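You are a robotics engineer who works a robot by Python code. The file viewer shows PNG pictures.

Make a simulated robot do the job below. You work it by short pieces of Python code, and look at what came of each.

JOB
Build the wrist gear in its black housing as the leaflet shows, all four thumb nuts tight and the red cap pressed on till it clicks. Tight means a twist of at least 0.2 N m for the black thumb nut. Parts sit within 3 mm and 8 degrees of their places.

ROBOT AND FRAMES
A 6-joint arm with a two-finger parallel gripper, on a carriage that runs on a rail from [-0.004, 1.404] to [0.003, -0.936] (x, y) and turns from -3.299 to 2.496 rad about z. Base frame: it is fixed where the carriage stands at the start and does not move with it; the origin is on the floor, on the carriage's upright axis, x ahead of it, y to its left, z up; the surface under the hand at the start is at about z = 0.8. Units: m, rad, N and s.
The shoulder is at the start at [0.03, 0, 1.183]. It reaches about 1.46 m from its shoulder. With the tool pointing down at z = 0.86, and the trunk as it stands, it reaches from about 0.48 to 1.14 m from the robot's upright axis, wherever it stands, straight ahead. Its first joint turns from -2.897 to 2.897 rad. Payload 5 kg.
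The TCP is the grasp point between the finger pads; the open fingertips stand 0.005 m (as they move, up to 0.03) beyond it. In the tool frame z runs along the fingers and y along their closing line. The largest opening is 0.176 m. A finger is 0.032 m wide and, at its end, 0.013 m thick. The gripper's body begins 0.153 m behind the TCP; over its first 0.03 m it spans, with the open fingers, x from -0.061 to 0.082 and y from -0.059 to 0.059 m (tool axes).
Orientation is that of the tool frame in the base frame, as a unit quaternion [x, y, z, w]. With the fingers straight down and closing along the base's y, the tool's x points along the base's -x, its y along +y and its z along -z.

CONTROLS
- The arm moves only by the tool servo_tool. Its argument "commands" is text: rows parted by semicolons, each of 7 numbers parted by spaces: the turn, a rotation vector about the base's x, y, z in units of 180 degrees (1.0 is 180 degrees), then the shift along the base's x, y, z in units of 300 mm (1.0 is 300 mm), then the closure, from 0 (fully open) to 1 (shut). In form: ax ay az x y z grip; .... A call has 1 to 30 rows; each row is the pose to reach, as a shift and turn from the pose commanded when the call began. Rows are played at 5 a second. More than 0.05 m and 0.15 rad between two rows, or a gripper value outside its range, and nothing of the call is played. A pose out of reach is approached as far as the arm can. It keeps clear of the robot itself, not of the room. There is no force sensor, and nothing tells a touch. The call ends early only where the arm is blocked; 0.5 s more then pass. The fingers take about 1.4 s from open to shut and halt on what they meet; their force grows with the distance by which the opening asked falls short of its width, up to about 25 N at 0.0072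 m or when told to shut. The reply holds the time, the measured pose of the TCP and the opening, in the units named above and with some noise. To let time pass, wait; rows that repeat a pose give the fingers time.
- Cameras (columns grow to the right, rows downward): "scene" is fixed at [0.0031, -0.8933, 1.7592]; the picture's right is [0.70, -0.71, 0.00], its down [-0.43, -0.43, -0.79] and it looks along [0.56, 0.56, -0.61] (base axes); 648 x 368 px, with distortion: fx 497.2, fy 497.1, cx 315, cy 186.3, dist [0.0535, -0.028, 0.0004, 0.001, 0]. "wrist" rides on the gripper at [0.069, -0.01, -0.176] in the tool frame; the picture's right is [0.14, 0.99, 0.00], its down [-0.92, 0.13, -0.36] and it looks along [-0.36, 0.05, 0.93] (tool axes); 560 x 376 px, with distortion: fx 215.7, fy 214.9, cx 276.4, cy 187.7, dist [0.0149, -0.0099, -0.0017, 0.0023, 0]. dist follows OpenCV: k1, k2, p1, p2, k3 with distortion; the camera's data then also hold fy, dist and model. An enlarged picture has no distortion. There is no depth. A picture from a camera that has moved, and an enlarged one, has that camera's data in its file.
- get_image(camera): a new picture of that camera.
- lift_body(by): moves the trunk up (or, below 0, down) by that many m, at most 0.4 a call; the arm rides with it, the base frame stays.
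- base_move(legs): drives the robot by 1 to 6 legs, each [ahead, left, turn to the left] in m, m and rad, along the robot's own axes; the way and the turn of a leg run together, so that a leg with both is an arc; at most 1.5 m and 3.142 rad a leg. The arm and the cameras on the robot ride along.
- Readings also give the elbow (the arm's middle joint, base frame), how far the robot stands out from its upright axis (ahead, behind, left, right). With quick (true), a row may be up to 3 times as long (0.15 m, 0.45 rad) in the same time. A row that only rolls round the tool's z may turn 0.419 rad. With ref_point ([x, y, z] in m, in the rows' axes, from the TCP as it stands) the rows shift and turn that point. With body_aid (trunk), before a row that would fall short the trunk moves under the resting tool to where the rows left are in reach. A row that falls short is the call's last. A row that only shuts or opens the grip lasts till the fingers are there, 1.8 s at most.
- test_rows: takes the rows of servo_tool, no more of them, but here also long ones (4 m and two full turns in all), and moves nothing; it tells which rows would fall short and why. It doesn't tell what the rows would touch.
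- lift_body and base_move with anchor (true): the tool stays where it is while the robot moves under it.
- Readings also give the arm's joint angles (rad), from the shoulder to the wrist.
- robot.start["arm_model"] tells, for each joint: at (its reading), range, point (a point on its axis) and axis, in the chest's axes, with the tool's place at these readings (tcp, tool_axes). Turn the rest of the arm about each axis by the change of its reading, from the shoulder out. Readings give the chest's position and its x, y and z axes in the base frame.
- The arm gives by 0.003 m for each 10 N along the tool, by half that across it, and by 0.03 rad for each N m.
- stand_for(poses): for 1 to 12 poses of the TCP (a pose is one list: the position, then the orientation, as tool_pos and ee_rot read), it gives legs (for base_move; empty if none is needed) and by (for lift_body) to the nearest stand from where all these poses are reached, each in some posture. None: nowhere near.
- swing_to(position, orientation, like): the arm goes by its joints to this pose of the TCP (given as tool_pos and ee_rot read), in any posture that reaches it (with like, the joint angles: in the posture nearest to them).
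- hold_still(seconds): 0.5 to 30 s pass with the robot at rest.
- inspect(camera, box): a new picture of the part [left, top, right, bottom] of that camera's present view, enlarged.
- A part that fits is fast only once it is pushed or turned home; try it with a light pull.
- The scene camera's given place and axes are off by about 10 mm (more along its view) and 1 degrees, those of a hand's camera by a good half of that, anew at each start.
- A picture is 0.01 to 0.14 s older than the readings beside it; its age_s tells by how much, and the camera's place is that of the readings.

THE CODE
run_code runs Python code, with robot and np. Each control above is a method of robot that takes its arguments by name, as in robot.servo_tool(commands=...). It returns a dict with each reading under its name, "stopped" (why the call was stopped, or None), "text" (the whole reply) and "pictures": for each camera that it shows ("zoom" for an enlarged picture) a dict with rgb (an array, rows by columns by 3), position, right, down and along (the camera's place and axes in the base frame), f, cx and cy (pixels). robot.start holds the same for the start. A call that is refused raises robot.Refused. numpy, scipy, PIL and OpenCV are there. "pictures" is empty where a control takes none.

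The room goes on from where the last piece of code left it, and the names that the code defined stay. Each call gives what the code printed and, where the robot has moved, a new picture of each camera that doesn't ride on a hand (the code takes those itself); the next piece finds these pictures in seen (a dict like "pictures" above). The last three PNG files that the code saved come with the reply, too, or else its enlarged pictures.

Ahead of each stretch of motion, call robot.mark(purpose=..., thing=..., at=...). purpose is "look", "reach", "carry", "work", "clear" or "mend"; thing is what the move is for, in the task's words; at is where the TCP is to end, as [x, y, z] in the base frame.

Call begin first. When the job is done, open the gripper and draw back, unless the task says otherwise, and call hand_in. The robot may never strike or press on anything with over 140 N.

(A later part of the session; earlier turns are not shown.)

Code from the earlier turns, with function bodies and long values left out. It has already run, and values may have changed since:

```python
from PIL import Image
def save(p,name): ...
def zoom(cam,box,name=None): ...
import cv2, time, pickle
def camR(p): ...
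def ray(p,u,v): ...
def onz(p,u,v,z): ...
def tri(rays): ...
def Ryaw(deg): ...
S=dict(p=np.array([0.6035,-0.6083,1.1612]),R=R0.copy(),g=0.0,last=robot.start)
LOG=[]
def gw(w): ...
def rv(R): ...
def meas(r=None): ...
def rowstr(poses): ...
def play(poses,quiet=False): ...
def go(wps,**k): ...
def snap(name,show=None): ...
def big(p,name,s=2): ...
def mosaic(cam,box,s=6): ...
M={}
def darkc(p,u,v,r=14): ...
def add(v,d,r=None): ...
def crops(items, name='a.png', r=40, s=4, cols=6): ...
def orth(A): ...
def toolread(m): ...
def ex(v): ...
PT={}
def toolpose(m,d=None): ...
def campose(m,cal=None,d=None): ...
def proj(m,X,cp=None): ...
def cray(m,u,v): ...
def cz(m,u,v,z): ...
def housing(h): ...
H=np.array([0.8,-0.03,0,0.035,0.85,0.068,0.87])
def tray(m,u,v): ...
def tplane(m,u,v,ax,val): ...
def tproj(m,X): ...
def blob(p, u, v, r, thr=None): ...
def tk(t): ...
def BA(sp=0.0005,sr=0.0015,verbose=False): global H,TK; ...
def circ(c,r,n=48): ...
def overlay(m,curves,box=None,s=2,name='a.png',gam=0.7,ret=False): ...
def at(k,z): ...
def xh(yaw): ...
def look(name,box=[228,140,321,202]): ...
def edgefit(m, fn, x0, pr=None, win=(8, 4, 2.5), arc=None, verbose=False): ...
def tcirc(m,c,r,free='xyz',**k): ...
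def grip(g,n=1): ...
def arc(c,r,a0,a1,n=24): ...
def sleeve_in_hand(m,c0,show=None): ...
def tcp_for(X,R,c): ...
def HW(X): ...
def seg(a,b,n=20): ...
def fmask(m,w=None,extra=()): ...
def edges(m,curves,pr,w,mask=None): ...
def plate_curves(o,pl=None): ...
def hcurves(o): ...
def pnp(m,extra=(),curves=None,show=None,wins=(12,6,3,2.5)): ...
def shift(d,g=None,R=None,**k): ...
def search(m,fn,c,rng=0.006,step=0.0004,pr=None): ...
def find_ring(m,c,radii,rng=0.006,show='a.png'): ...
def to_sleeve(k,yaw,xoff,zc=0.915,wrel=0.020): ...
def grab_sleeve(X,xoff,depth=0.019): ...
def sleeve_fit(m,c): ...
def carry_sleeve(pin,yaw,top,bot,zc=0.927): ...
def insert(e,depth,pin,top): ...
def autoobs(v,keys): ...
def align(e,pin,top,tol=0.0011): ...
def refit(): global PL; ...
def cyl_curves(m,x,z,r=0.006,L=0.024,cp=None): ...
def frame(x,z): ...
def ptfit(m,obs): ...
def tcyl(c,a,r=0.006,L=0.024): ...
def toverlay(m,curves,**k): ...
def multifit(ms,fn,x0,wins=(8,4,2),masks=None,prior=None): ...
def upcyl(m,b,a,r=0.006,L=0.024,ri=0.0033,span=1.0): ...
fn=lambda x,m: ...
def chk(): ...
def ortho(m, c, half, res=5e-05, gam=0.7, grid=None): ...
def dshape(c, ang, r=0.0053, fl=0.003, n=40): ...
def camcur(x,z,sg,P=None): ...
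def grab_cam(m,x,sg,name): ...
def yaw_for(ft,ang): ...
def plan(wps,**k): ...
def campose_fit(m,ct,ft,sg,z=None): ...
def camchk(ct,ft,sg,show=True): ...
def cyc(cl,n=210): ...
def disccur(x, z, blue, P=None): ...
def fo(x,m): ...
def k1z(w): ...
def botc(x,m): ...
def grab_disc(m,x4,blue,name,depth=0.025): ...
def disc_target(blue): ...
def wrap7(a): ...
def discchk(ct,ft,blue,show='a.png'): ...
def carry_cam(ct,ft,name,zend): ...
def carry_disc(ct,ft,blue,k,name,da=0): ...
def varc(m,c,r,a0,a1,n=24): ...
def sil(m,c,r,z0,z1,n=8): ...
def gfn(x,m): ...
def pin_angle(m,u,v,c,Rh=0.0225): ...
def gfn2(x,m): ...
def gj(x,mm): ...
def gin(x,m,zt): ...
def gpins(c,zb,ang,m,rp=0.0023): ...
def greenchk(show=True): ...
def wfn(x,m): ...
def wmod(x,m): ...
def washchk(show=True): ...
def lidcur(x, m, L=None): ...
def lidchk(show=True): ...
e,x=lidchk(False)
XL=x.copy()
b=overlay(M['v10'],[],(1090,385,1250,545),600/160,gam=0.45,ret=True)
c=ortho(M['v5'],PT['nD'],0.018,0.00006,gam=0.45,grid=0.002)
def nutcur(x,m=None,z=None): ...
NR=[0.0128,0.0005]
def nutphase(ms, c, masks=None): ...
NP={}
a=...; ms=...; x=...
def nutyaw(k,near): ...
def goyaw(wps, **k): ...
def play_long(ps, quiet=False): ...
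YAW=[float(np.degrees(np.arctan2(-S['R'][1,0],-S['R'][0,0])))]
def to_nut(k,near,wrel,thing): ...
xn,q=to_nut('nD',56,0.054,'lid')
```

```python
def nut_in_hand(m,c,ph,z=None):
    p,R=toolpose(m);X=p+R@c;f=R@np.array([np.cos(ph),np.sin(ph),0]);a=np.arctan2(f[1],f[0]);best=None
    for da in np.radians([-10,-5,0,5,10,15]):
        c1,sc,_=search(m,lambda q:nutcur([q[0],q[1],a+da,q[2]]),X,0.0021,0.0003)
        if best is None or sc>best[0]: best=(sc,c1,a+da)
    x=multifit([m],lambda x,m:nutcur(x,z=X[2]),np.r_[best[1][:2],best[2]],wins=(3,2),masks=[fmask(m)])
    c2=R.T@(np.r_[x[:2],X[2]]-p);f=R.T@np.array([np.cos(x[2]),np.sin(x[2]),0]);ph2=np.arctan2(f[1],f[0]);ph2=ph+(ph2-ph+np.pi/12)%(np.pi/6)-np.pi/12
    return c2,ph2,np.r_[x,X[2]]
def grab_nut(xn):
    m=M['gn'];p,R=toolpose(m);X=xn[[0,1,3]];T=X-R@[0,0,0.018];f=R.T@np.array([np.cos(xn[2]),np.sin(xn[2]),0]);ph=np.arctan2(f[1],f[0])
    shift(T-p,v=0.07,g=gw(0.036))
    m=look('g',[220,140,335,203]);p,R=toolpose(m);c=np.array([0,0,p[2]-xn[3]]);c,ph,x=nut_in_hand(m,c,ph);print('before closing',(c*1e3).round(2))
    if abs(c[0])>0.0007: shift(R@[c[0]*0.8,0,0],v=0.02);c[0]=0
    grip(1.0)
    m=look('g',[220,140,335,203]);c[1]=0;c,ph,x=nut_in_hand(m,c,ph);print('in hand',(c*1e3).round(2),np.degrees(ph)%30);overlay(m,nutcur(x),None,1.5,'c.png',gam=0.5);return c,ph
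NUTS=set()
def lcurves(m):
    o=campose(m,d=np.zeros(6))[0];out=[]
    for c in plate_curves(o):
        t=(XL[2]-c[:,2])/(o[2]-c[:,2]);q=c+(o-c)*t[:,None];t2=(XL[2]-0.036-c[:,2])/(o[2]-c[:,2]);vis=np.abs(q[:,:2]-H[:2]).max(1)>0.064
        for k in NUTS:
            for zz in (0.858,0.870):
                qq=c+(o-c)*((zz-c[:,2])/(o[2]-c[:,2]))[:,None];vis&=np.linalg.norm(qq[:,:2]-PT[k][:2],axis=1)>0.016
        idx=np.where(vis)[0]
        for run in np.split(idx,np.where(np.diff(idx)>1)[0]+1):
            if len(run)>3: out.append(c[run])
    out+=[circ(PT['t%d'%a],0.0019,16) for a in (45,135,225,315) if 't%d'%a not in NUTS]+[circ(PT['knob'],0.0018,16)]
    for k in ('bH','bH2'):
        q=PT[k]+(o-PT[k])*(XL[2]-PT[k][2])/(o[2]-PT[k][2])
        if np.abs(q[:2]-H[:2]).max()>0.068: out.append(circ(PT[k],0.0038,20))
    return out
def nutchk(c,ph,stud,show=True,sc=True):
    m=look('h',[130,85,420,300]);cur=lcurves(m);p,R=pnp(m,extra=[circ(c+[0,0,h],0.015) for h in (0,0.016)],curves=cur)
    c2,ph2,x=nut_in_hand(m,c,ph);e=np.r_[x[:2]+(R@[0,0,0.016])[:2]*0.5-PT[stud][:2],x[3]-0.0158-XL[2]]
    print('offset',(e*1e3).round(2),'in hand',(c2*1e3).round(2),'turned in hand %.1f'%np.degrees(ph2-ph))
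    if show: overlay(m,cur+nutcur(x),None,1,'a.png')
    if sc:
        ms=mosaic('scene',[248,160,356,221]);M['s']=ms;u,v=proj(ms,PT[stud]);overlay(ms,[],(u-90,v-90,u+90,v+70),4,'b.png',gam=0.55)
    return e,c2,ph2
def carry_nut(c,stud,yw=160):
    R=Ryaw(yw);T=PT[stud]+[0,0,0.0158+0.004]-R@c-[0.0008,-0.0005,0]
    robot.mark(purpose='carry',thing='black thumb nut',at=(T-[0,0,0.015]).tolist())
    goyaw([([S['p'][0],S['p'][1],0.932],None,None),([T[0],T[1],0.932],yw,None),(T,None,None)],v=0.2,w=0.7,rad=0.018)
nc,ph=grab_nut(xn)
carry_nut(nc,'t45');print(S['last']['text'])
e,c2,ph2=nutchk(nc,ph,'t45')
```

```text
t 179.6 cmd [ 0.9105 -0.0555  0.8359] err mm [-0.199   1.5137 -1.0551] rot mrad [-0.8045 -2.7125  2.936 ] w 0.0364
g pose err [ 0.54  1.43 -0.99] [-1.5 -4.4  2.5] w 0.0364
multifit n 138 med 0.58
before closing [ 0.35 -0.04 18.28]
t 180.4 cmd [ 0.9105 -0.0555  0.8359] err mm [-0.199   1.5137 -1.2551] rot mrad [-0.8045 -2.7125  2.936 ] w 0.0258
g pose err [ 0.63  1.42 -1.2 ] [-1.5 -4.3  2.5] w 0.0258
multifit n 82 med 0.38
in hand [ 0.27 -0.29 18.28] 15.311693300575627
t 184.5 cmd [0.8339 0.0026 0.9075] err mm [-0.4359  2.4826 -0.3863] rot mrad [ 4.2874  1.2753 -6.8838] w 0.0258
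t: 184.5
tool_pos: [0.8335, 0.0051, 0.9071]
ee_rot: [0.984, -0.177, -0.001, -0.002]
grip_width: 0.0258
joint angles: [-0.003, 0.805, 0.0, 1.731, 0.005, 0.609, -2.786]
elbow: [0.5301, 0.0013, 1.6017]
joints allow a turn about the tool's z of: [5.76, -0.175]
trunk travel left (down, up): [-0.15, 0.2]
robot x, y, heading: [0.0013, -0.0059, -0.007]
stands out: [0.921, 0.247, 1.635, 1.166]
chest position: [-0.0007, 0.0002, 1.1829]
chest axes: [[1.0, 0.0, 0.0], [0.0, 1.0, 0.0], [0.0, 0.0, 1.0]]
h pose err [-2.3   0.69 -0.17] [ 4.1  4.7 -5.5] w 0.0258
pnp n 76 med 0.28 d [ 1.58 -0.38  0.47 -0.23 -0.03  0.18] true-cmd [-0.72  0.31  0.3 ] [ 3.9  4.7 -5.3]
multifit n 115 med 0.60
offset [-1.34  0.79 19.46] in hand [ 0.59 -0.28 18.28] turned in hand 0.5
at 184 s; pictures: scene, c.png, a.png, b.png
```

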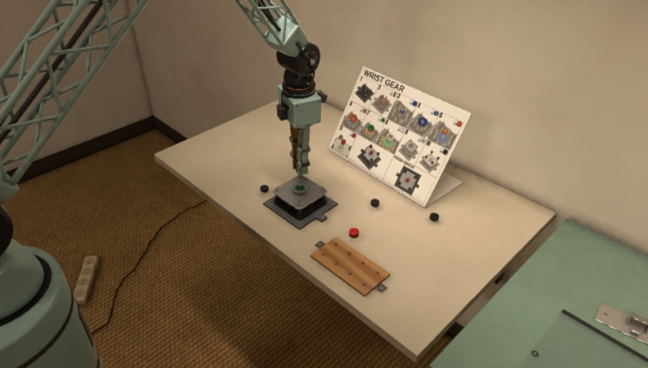

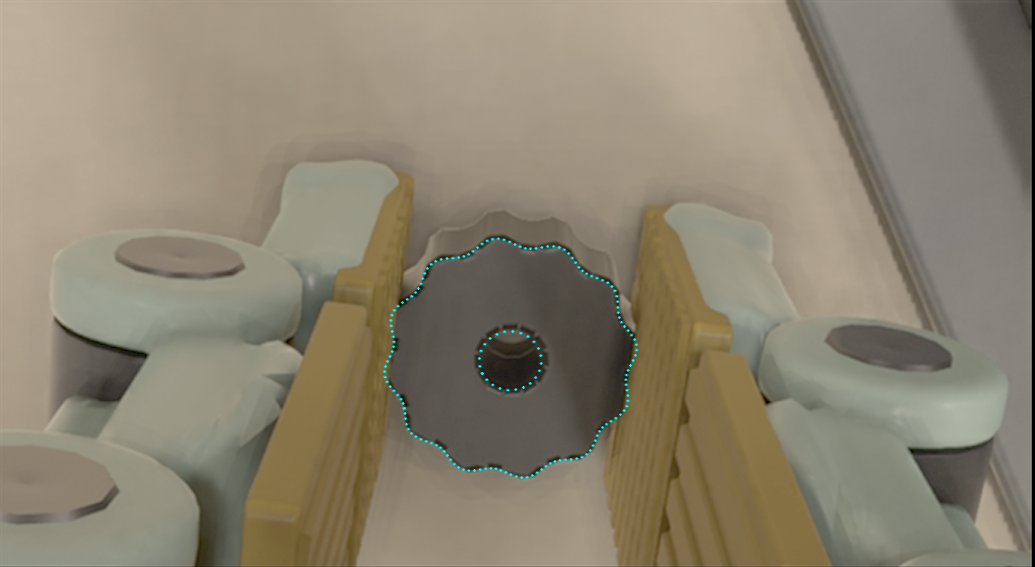

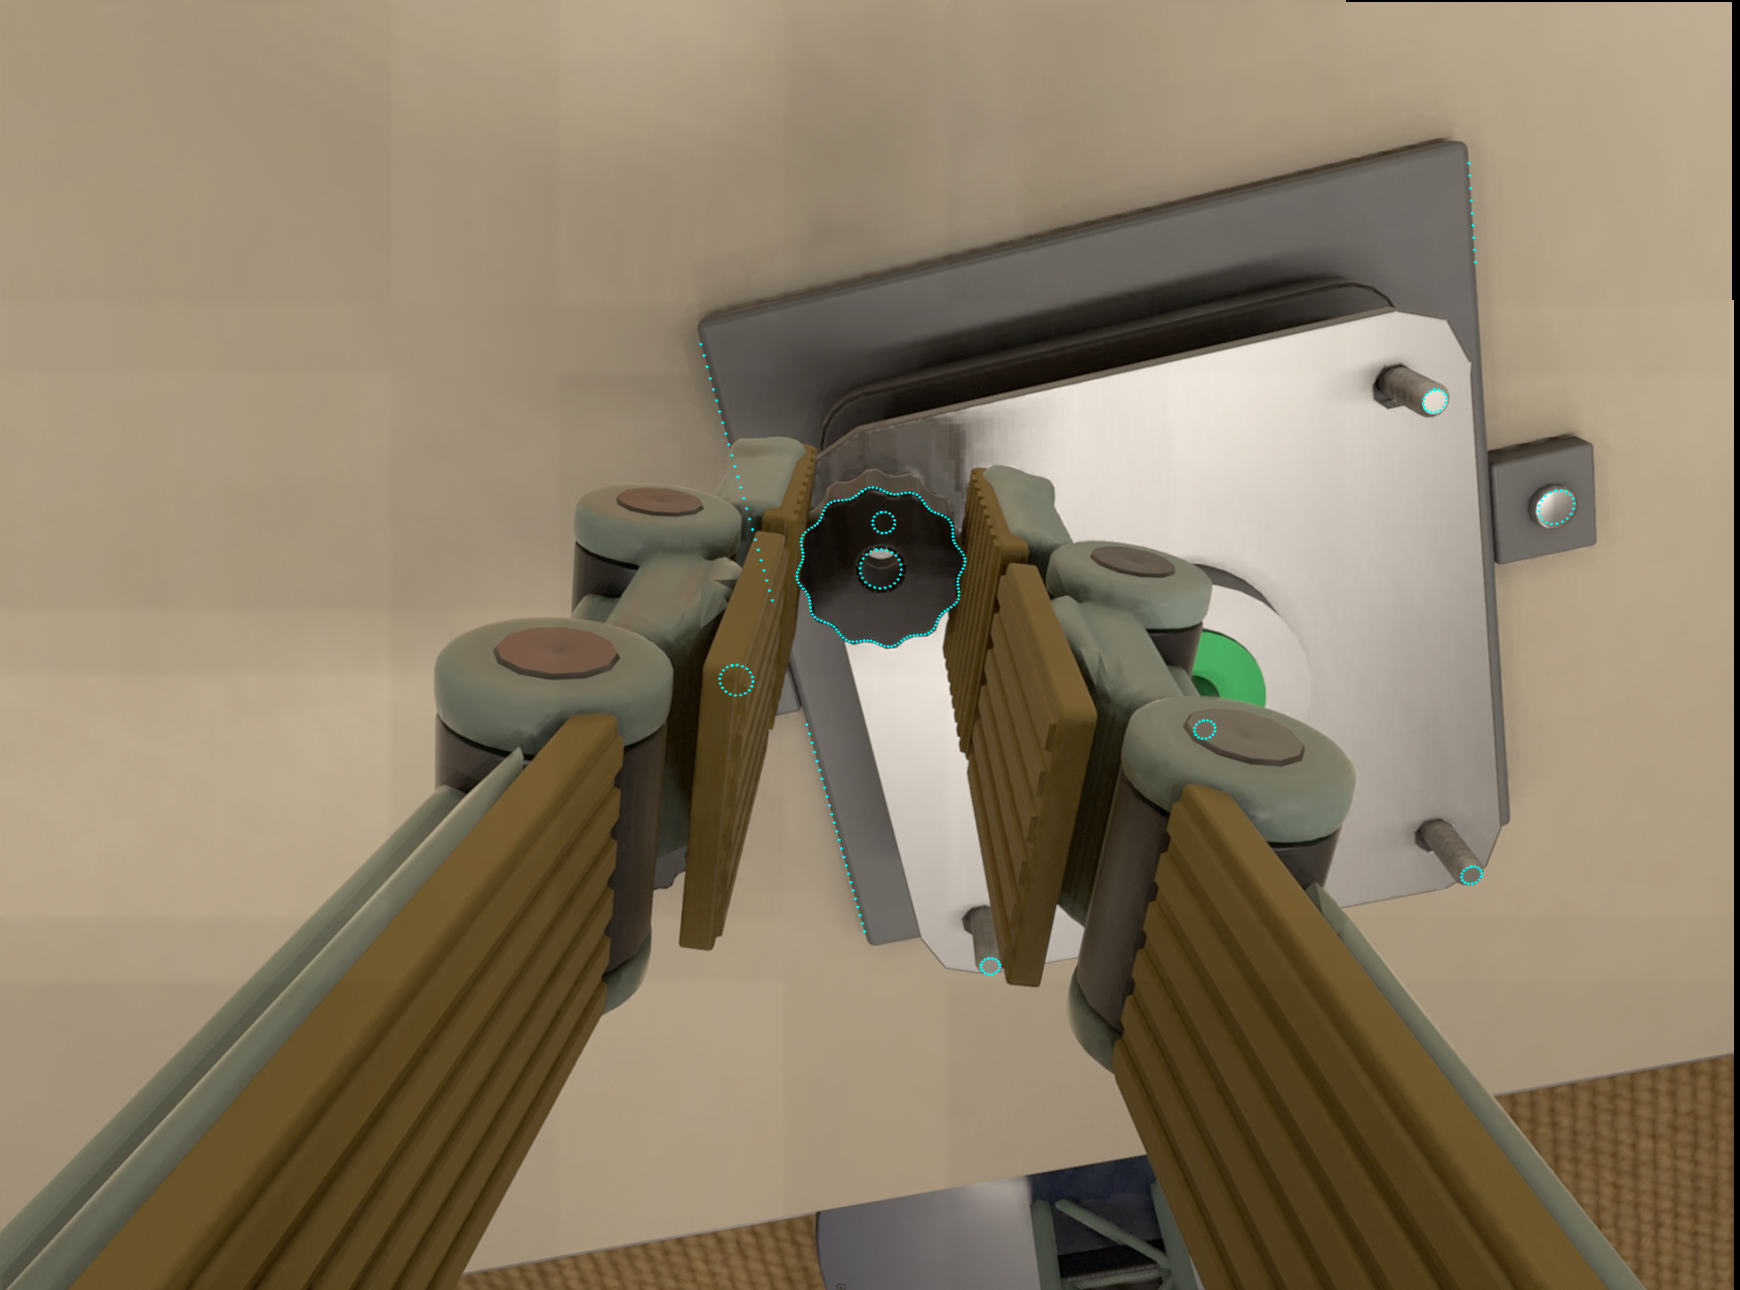

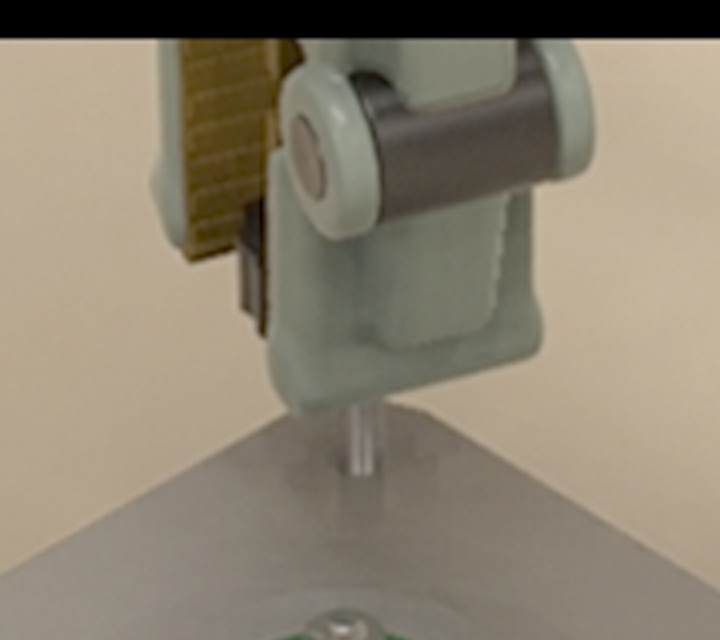

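```python
nc=np.array([0.00042,-0.00028,nc[2]])
p0=S['p'].copy();go([(p0+[0.0011,-0.0007,-0.0025],None,None),(p0+[0.0011,-0.0007,-0.008],None,None)],v=0.02,rad=0.001)
e,c2,ph2=nutchk(nc,ph,'t45',False)
```

```text
t 185.9 cmd [0.835  0.0019 0.8995] err mm [-0.1359 -0.7174 -0.1863] rot mrad [4.6343 3.2449 3.3134] w 0.025
h pose err [-1.24 -0.28  0.15] [4.2 3.6 3. ] w 0.025
pnp n 76 med 0.06 d [ 0.89 -0.29 -0.22 -0.13  0.1   0.11] true-cmd [-0.34 -0.57 -0.06] [4.1 3.7 3.1]
multifit n 106 med 0.86
offset [-0.08 -0.68 11.1 ] in hand [ 0.34 -0.29 18.28] turned in hand -0.2
at 186 s; pictures: scene, b.png
```

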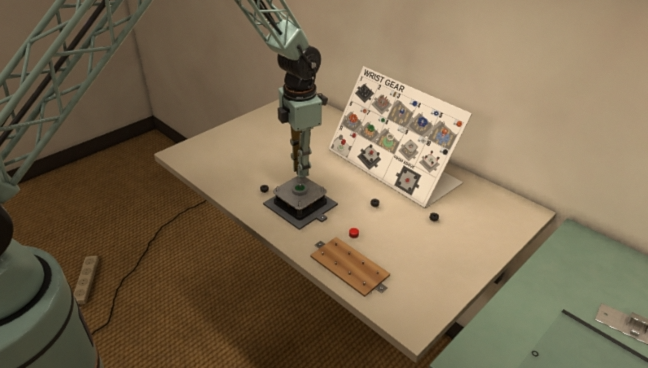

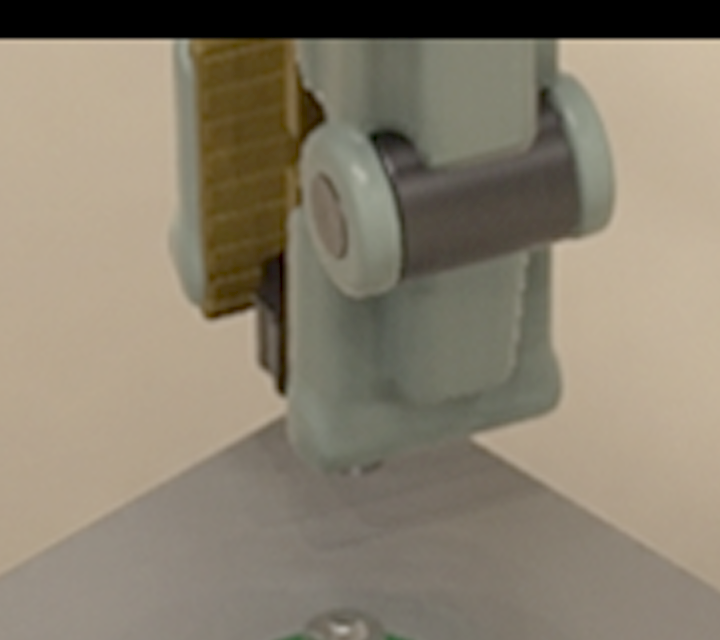

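```python
for i in range(3):
    z0=e[2];shift([0,0.0003 if i==0 else 0,-0.0035],v=0.02);e,c2,ph2=nutchk(nc,ph,'t45',False,False)
    lag=toolpose(M['h'])[0][2]-S['p'][2]
    if lag>0.0013 or abs(c2[0]-nc[0])>0.0005: break
m=M['h'];overlay(m,[],(740,430,1030,690),3,'a.png',gam=0.45)
```

```text
t 186.5 cmd [0.835  0.0022 0.896 ] err mm [-0.5359  0.6826 -0.5863] rot mrad [4.6343 3.2449 3.3134] w 0.025
h pose err [-1.29  1.26 -0.5 ] [4.  2.9 1.9] w 0.025
pnp n 72 med 0.26 d [ 0.85 -2.03  0.23 -0.26 -0.14  0.49] true-cmd [-0.44 -0.78 -0.27] [3.8 2.7 2.3]
multifit n 106 med 0.79
offset [-0.19 -0.56  7.39] in hand [ 0.29 -0.31 18.28] turned in hand -0.1
t 187.3 cmd [0.835  0.0022 0.8925] err mm [-0.1359  0.0826 -0.8863] rot mrad [-1.6222  2.3167  1.3433] w 0.025
h pose err [-0.67  0.98  0.32] [-1.   2.8  1.7] w 0.025
pnp n 76 med 0.24 d [ 0.59 -1.01 -0.69 -0.06 -0.03  0.74] true-cmd [-0.08 -0.03 -0.37] [-1.1  2.7  2.4]
multifit n 102 med 0.62
offset [0.23 0.   3.78] in hand [ 0.36 -0.27 18.28] turned in hand 2.4
t 187.9 cmd [0.835  0.0022 0.889 ] err mm [-0.1359 -0.0174  2.6137] rot mrad [2.664  3.5917 1.3433] w 0.025
h pose err [-0.05  0.48  3.73] [2.1 3.7 2.3] w 0.025
pnp n 76 med 0.24 d [ 0.03 -0.58 -0.63  0.06  0.05  0.59] true-cmd [-0.01 -0.1   3.1 ] [2.1 3.8 2.9]
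multifit n 99 med 0.63
offset [0.22 0.03 3.75] in hand [ 0.31 -0.28 18.28] turned in hand 2.5
at 188 s; pictures: scene, a.png
```

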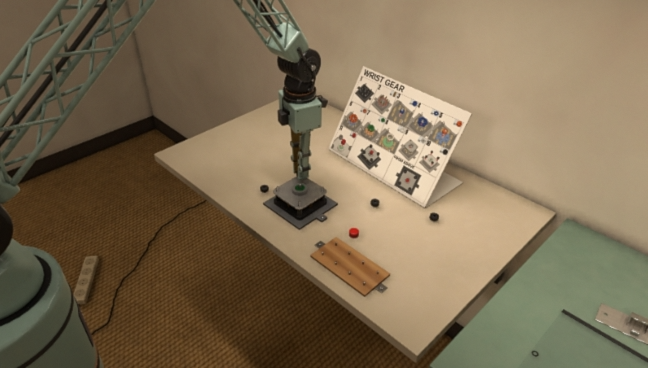

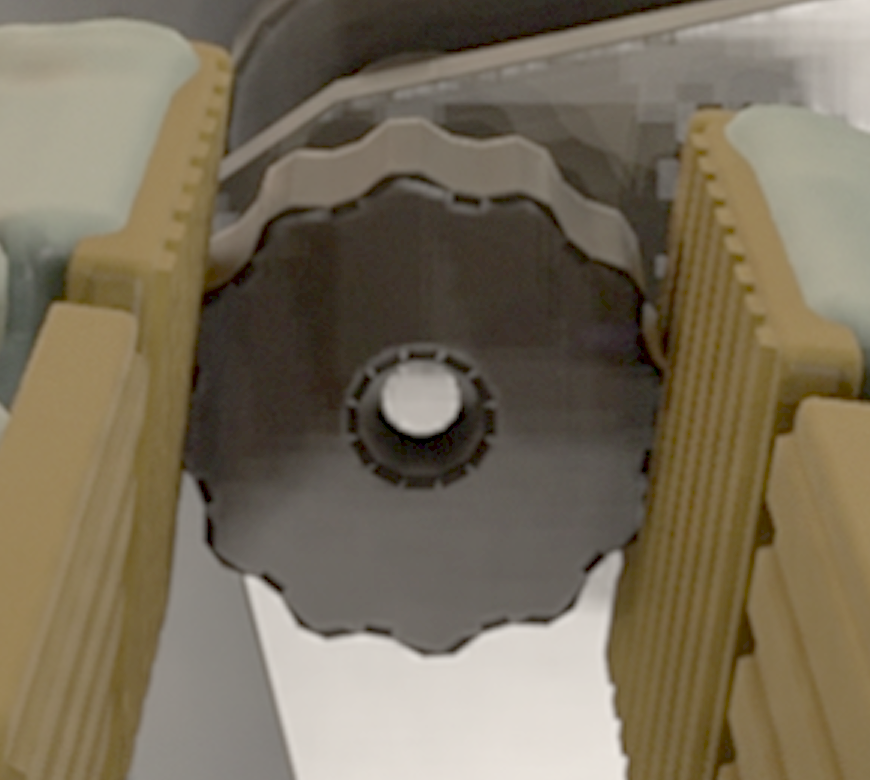

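```python
def roll(deg,step=0.36,g=None,quiet=False):
    a=np.radians(abs(deg));n=max(1,int(np.ceil(a/step+(1 if a>step else 0))))
    w=np.ones(n)
    if n>2: w[0]=w[-1]=0.5
    t=np.cumsum(w)/w.sum();y0=YAW[0];YAW[0]=y0+deg
    return play_long([(S['p'].copy(),Ryaw(y0+deg*u),S['g'] if g is None else g) for u in t],quiet)
ph=ph2;nc=np.array([0.00035,-0.00028,nc[2]])
robot.mark(purpose='work',thing='black thumb nut',at=S['p'].tolist())
r=roll(-150);e,c2,ph2=nutchk(nc,ph,'t45')
```

```text
t 190.2 cmd [0.835  0.0022 0.889 ] err mm [-0.8359  0.6826  1.8137] rot mrad [-3.8109 -2.3413  1.7162] w 0.025
h pose err [0.67 1.1  1.75] [-5.2 -4.7  3.4] w 0.025
pnp n 81 med 0.30 d [-0.41 -0.94  0.79 -0.05  0.14 -0.11] true-cmd [0.26 0.16 2.54] [-5.2 -4.6  3.3]
multifit n 102 med 0.43
offset [ 0.16 -0.24  3.2 ] in hand [ 0.2  -0.16 18.28] turned in hand 1.0
at 190 s; pictures: scene, a.png, b.png
```

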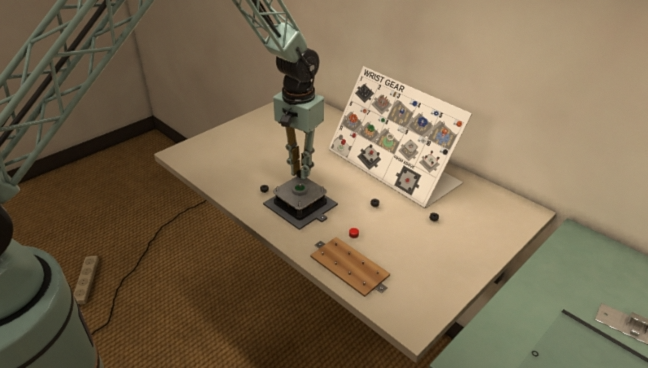

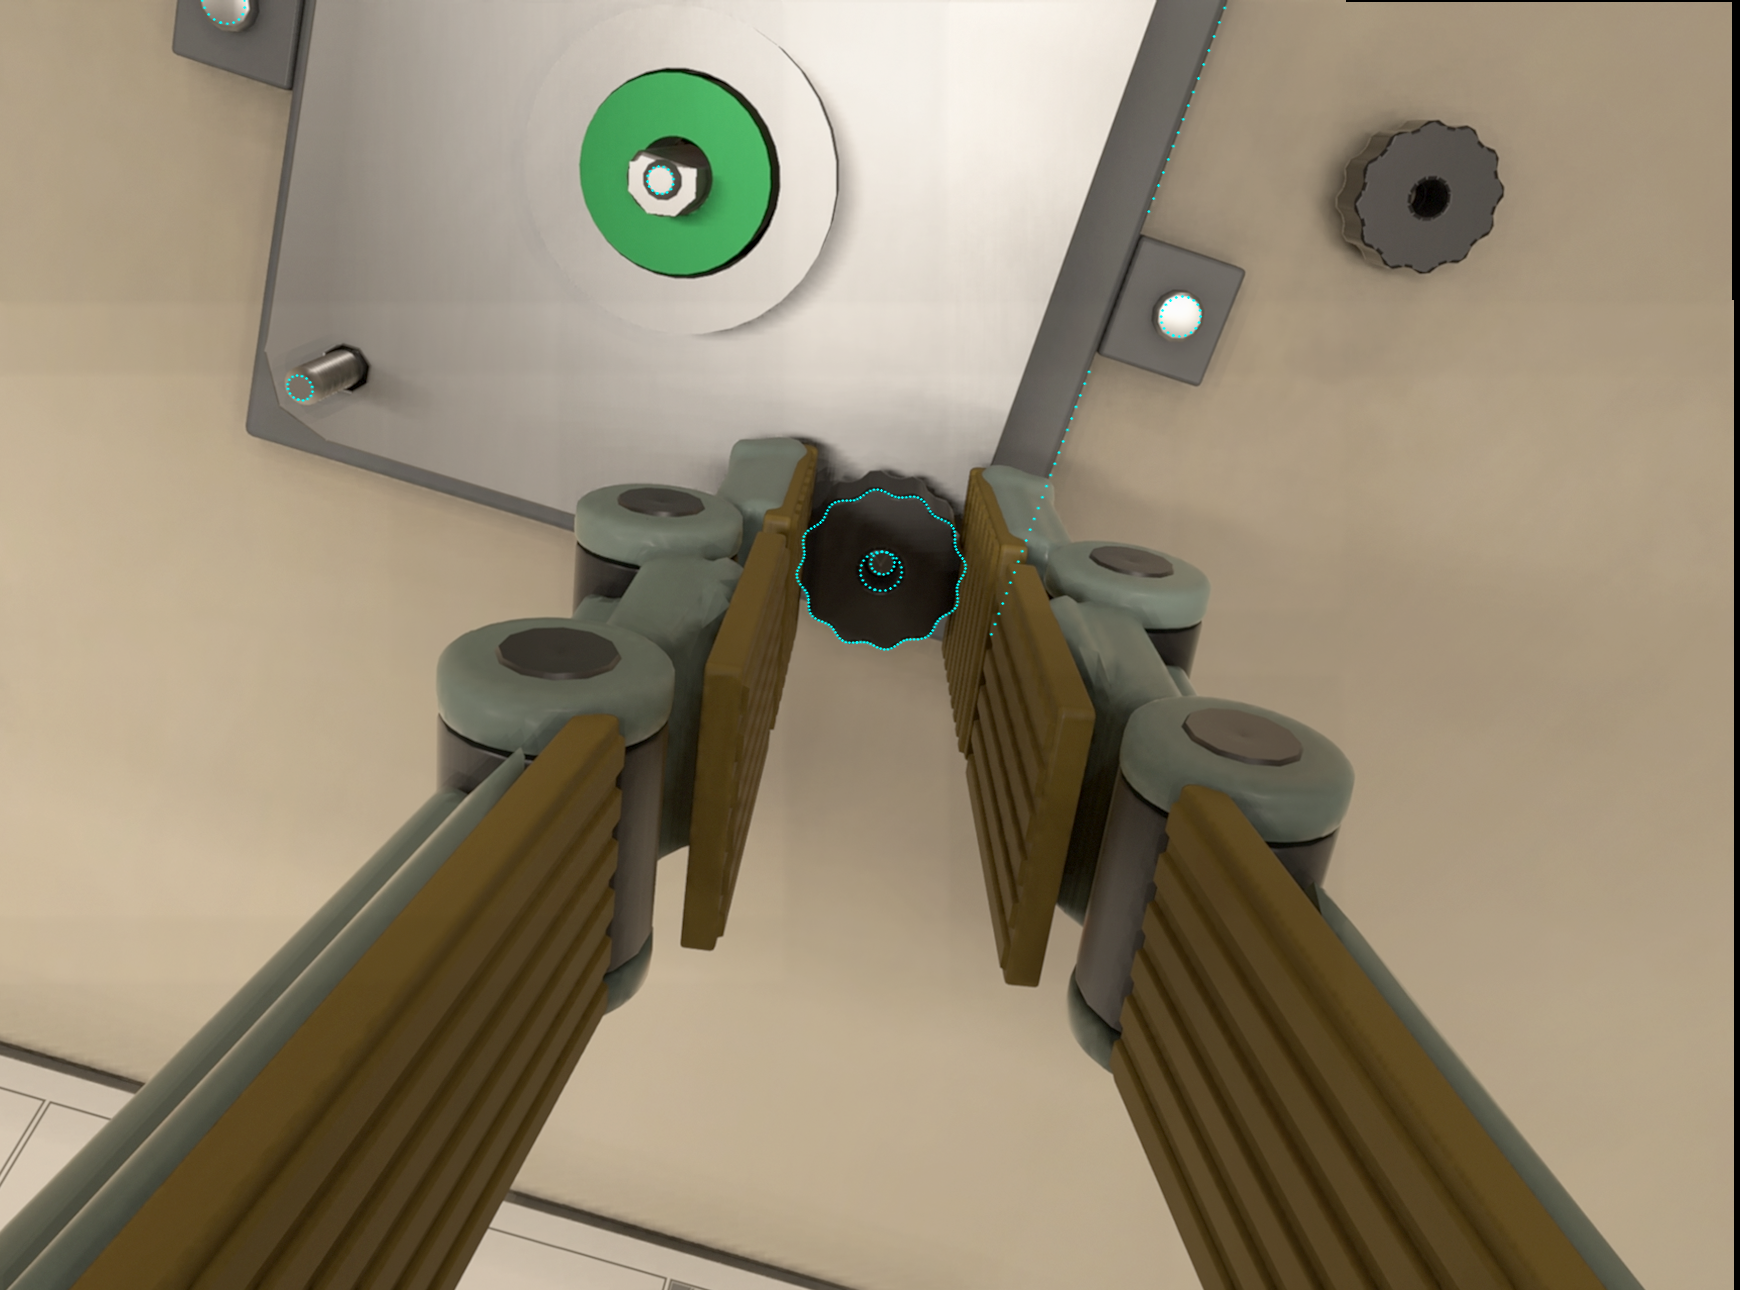

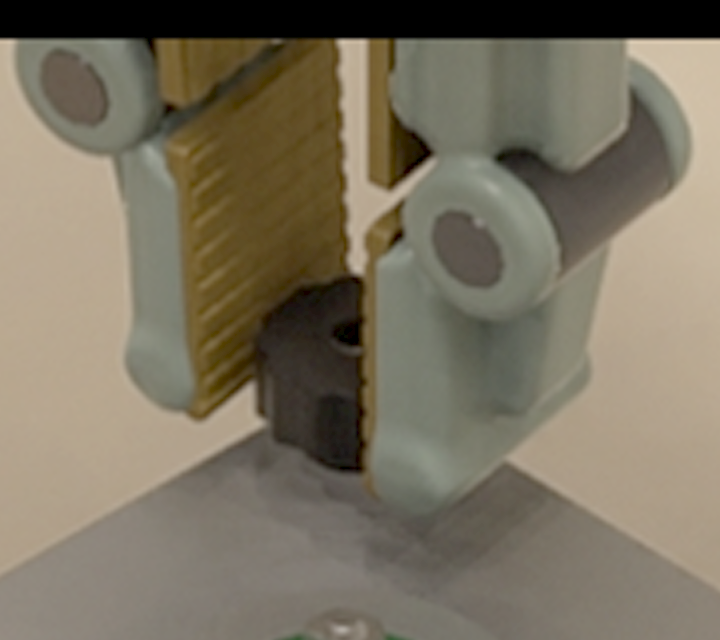

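```python
ph=ph2;r=roll(-175);print(r['text']);e,c2,ph2=nutchk(nc,ph,'t45')
```

```text
t 192.8 cmd [0.835  0.0022 0.889 ] err mm [-0.2359  0.8826  0.7137] rot mrad [ 1.9839  0.2612 -0.9277] w 0.025
t: 192.8
tool_pos: [0.8348, 0.0031, 0.8897]
ee_rot: [0.991, 0.13, 0.0, -0.001]
grip_width: 0.025
joint angles: [-0.003, 0.824, 0.0, 1.733, 0.003, 0.583, 2.88]
elbow: [0.5384, 0.0038, 1.5896]
joints allow a turn about the tool's z of: [0.0, -5.76]
trunk travel left (down, up): [-0.15, 0.2]
robot x, y, heading: [0.0013, -0.0059, -0.007]
stands out: [0.921, 0.247, 1.635, 1.166]
chest position: [-0.0008, 0.0002, 1.1829]
chest axes: [[1.0, 0.0, 0.0001], [0.0, 1.0, 0.0], [-0.0001, 0.0, 1.0]]
h pose err [-1.36  0.86  2.59] [2.5 0.4 1.3] w 0.025
pnp n 23 med 0.25 d [ 0.01 -1.19 -0.62 -0.07  0.02 -0.  ] true-cmd [-1.35 -0.33  1.97] [2.5 0.4 1.3]
multifit n 107 med 0.52
offset [-1.05  0.03  2.64] in hand [ 0.45 -0.26 18.28] turned in hand -0.7
at 193 s; pictures: scene, a.png, b.png
```

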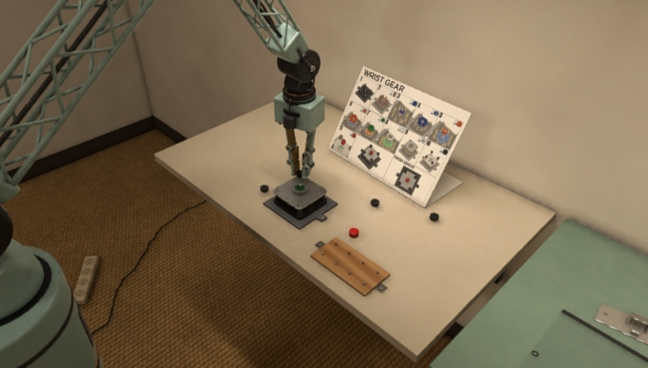

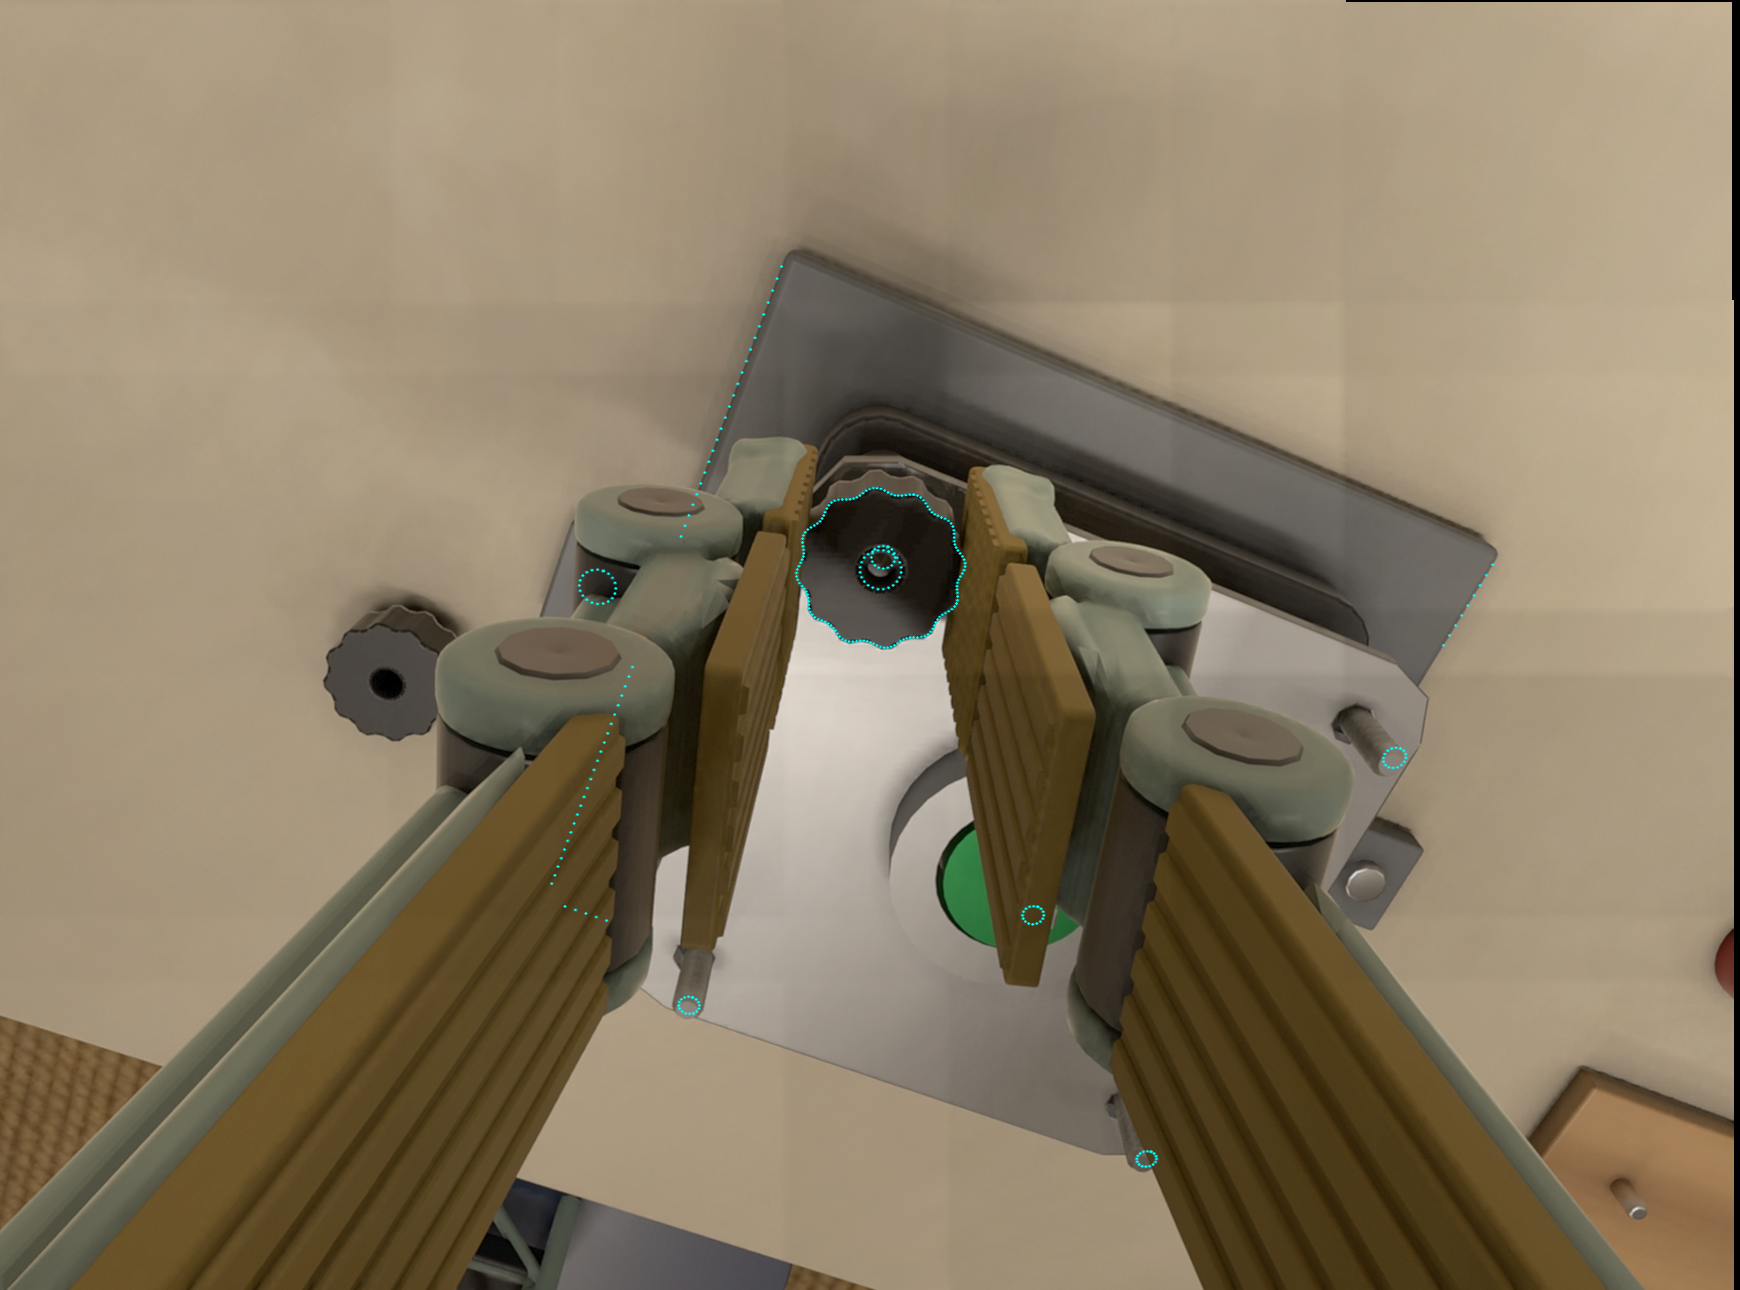

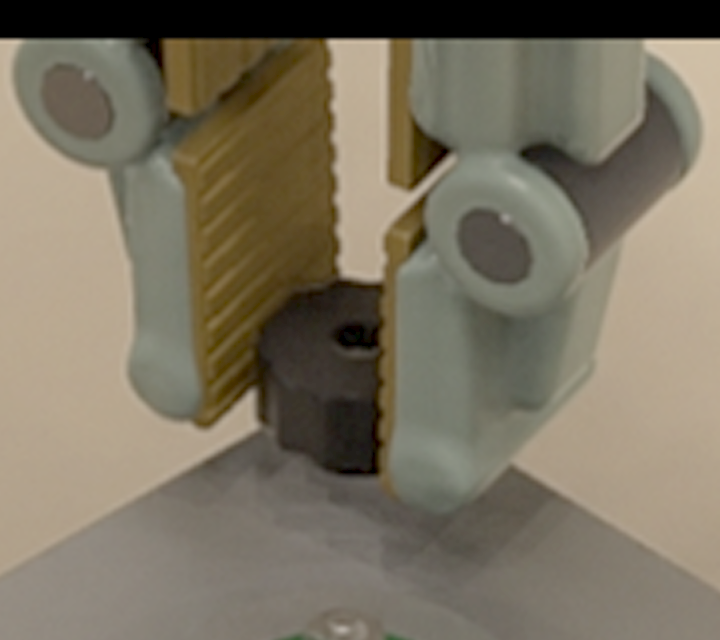

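```python
ms=mosaic('scene',[238,150,366,231]);M['s']=ms
overlay(ms,[],None,1.5,'a.png',gam=0.6)
r=robot.get_image(camera='scene');
from PIL import Image
Image.fromarray(r['pictures']['scene']['rgb']).resize((1296,736),Image.LANCZOS).save('b.png')
for l in LOG[-8:]:
    print(l[0],l[2],((l[3]-l[0])*1e3).round(2),(rv(l[4]@l[1].T)*1e3).round(1),l[5],l[6],np.round(l[7],3))
```

```text
[ 0.9105 -0.0555  0.8359] 1.0 [-0.2   1.51 -1.26] [-0.8 -2.7  2.9] 0.0258 180.4 [ 0.061  0.967  0.     1.525 -0.002  0.646 -1.056]
[0.8339 0.0026 0.9075] 1.0 [-0.44  2.48 -0.39] [ 4.3  1.3 -6.9] 0.0258 184.5 [-0.003  0.805  0.     1.731  0.005  0.609 -2.786]
[0.835  0.0019 0.8995] 1.0 [-0.14 -0.72 -0.19] [4.6 3.2 3.3] 0.025 185.9 [-0.002  0.815  0.     1.73   0.005  0.6   -2.798]
[0.835  0.0022 0.896 ] 1.0 [-0.54  0.68 -0.59] [4.6 3.2 3.3] 0.025 186.5 [-0.002  0.819  0.     1.73   0.005  0.595 -2.798]
[0.835  0.0022 0.8925] 1.0 [-0.14  0.08 -0.89] [-1.6  2.3  1.3] 0.025 187.3 [-0.003  0.824  0.     1.73  -0.002  0.59  -2.789]
[0.835  0.0022 0.889 ] 1.0 [-0.14 -0.02  2.61] [2.7 3.6 1.3] 0.025 187.9 [-0.003  0.826  0.     1.728  0.003  0.592 -2.794]
[0.835  0.0022 0.889 ] 1.0 [-0.84  0.68  1.81] [-3.8 -2.3  1.7] 0.025 190.2 [-0.007  0.822  0.     1.735 -0.009  0.581 -0.162]
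[0.835  0.0022 0.889 ] 1.0 [-0.24  0.88  0.71] [ 2.   0.3 -0.9] 0.025 192.8 [-0.003  0.824  0.     1.733  0.003  0.583  2.88 ]
at 193 s; pictures: a.png, b.png
```

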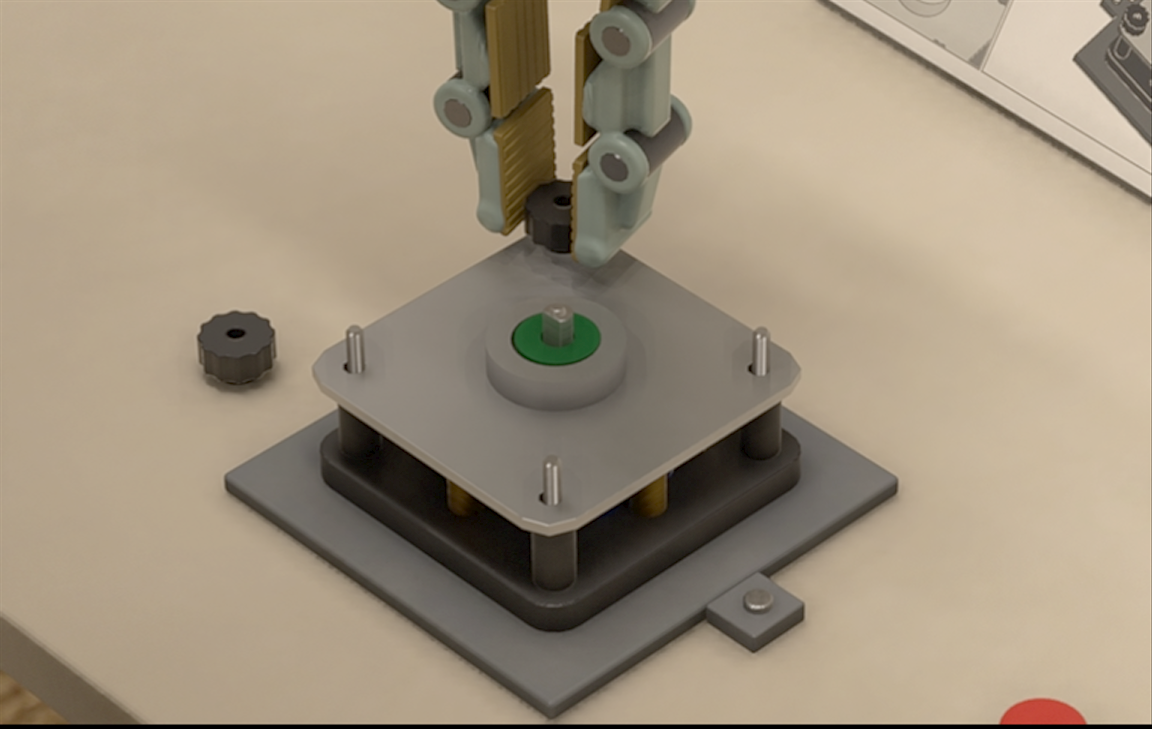

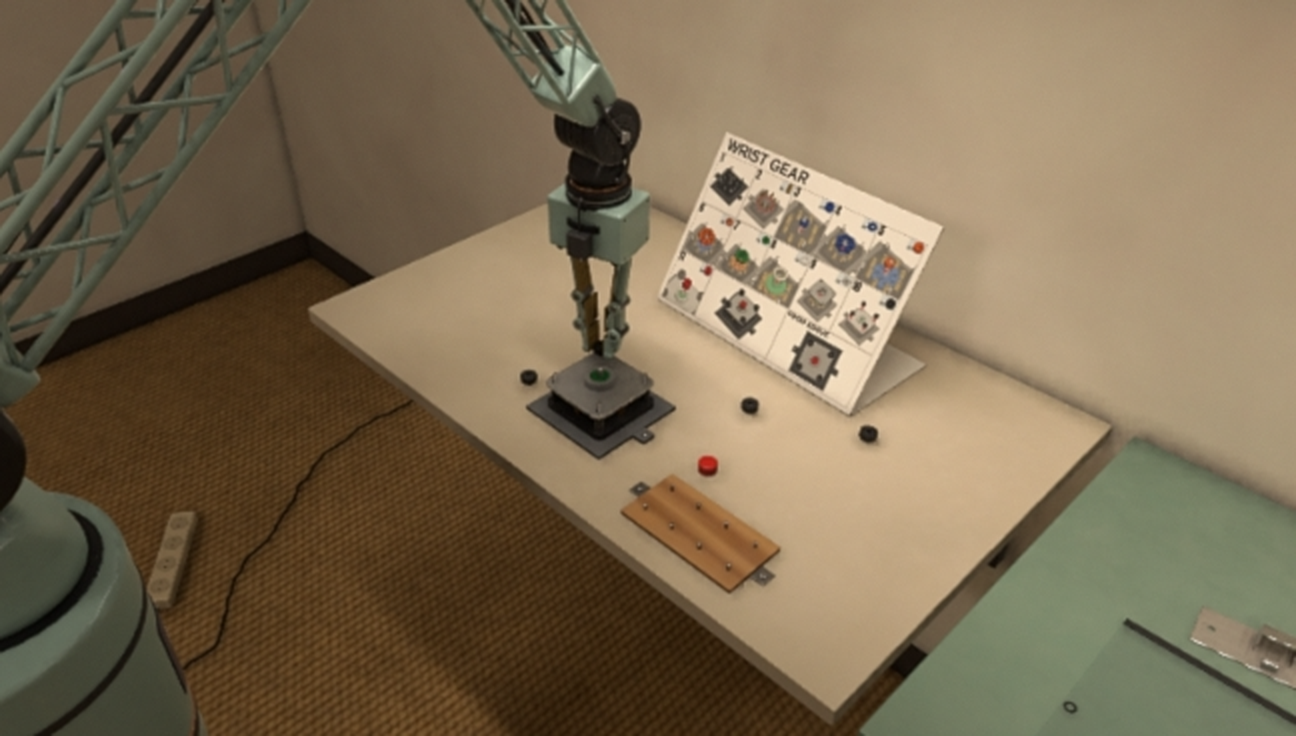

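```python
robot.mark(purpose='work',thing='black thumb nut',at=S['p'].tolist())
def regrip(to=165,w=0.036):
    d=30*int((to-YAW[0])//30)
    play([(S['p'],S['R'],gw(w))],quiet=True)
    roll(d,step=0.41,quiet=False)
    grip(1.0)
def lag():
    l=LOG[-1];return rv(l[4]@l[1].T)[2]*1e3,(l[3][2]-l[0][2])*1e3
regrip()
m=look('g',[220,140,335,203]);p,R=toolpose(m)
nc0=nc.copy();nc0[2]=p[2]-(XL[2]+0.0158+0.0018)
nc,ph,x=nut_in_hand(m,nc0,ph2);print(nc*1e3,np.degrees(ph)%30)
roll(-150,step=0.41)
e,c2,ph2=nutchk(nc,ph,'t45')
```

```text
t 198.3 cmd [0.835  0.0022 0.889 ] err mm [-0.2359 -0.2174 -0.8863] rot mrad [0.     0.     1.1877] w 0.0364
t 198.8 cmd [0.835  0.0022 0.889 ] err mm [-0.6359  0.2826  0.7137] rot mrad [-0.2609 -1.9819  1.1877] w 0.0269
g pose err [-1.1  -0.9   0.07] [ 1.5 -1.2  2.2] w 0.0269
multifit n 124 med 0.70
[ 0.2151 -0.2748 17.2132] 17.548568958326285
t 201.2 cmd [0.835  0.0022 0.889 ] err mm [-1.1359  0.3826  0.3137] rot mrad [ 0.      0.     -3.1701] w 0.0269
h pose err [0.31 0.65 0.28] [ 1.3 -1.6 -2.4] w 0.0269
pnp n 79 med 0.24 d [-0.04 -0.53 -0.2  -0.42 -0.05  0.31] true-cmd [0.27 0.11 0.08] [ 0.9 -1.7 -2.1]
multifit n 112 med 0.32
offset [ 0.28 -0.12  1.81] in hand [ 0.02 -0.18 17.21] turned in hand 0.4
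at 201 s; pictures: scene, a.png, b.png
```

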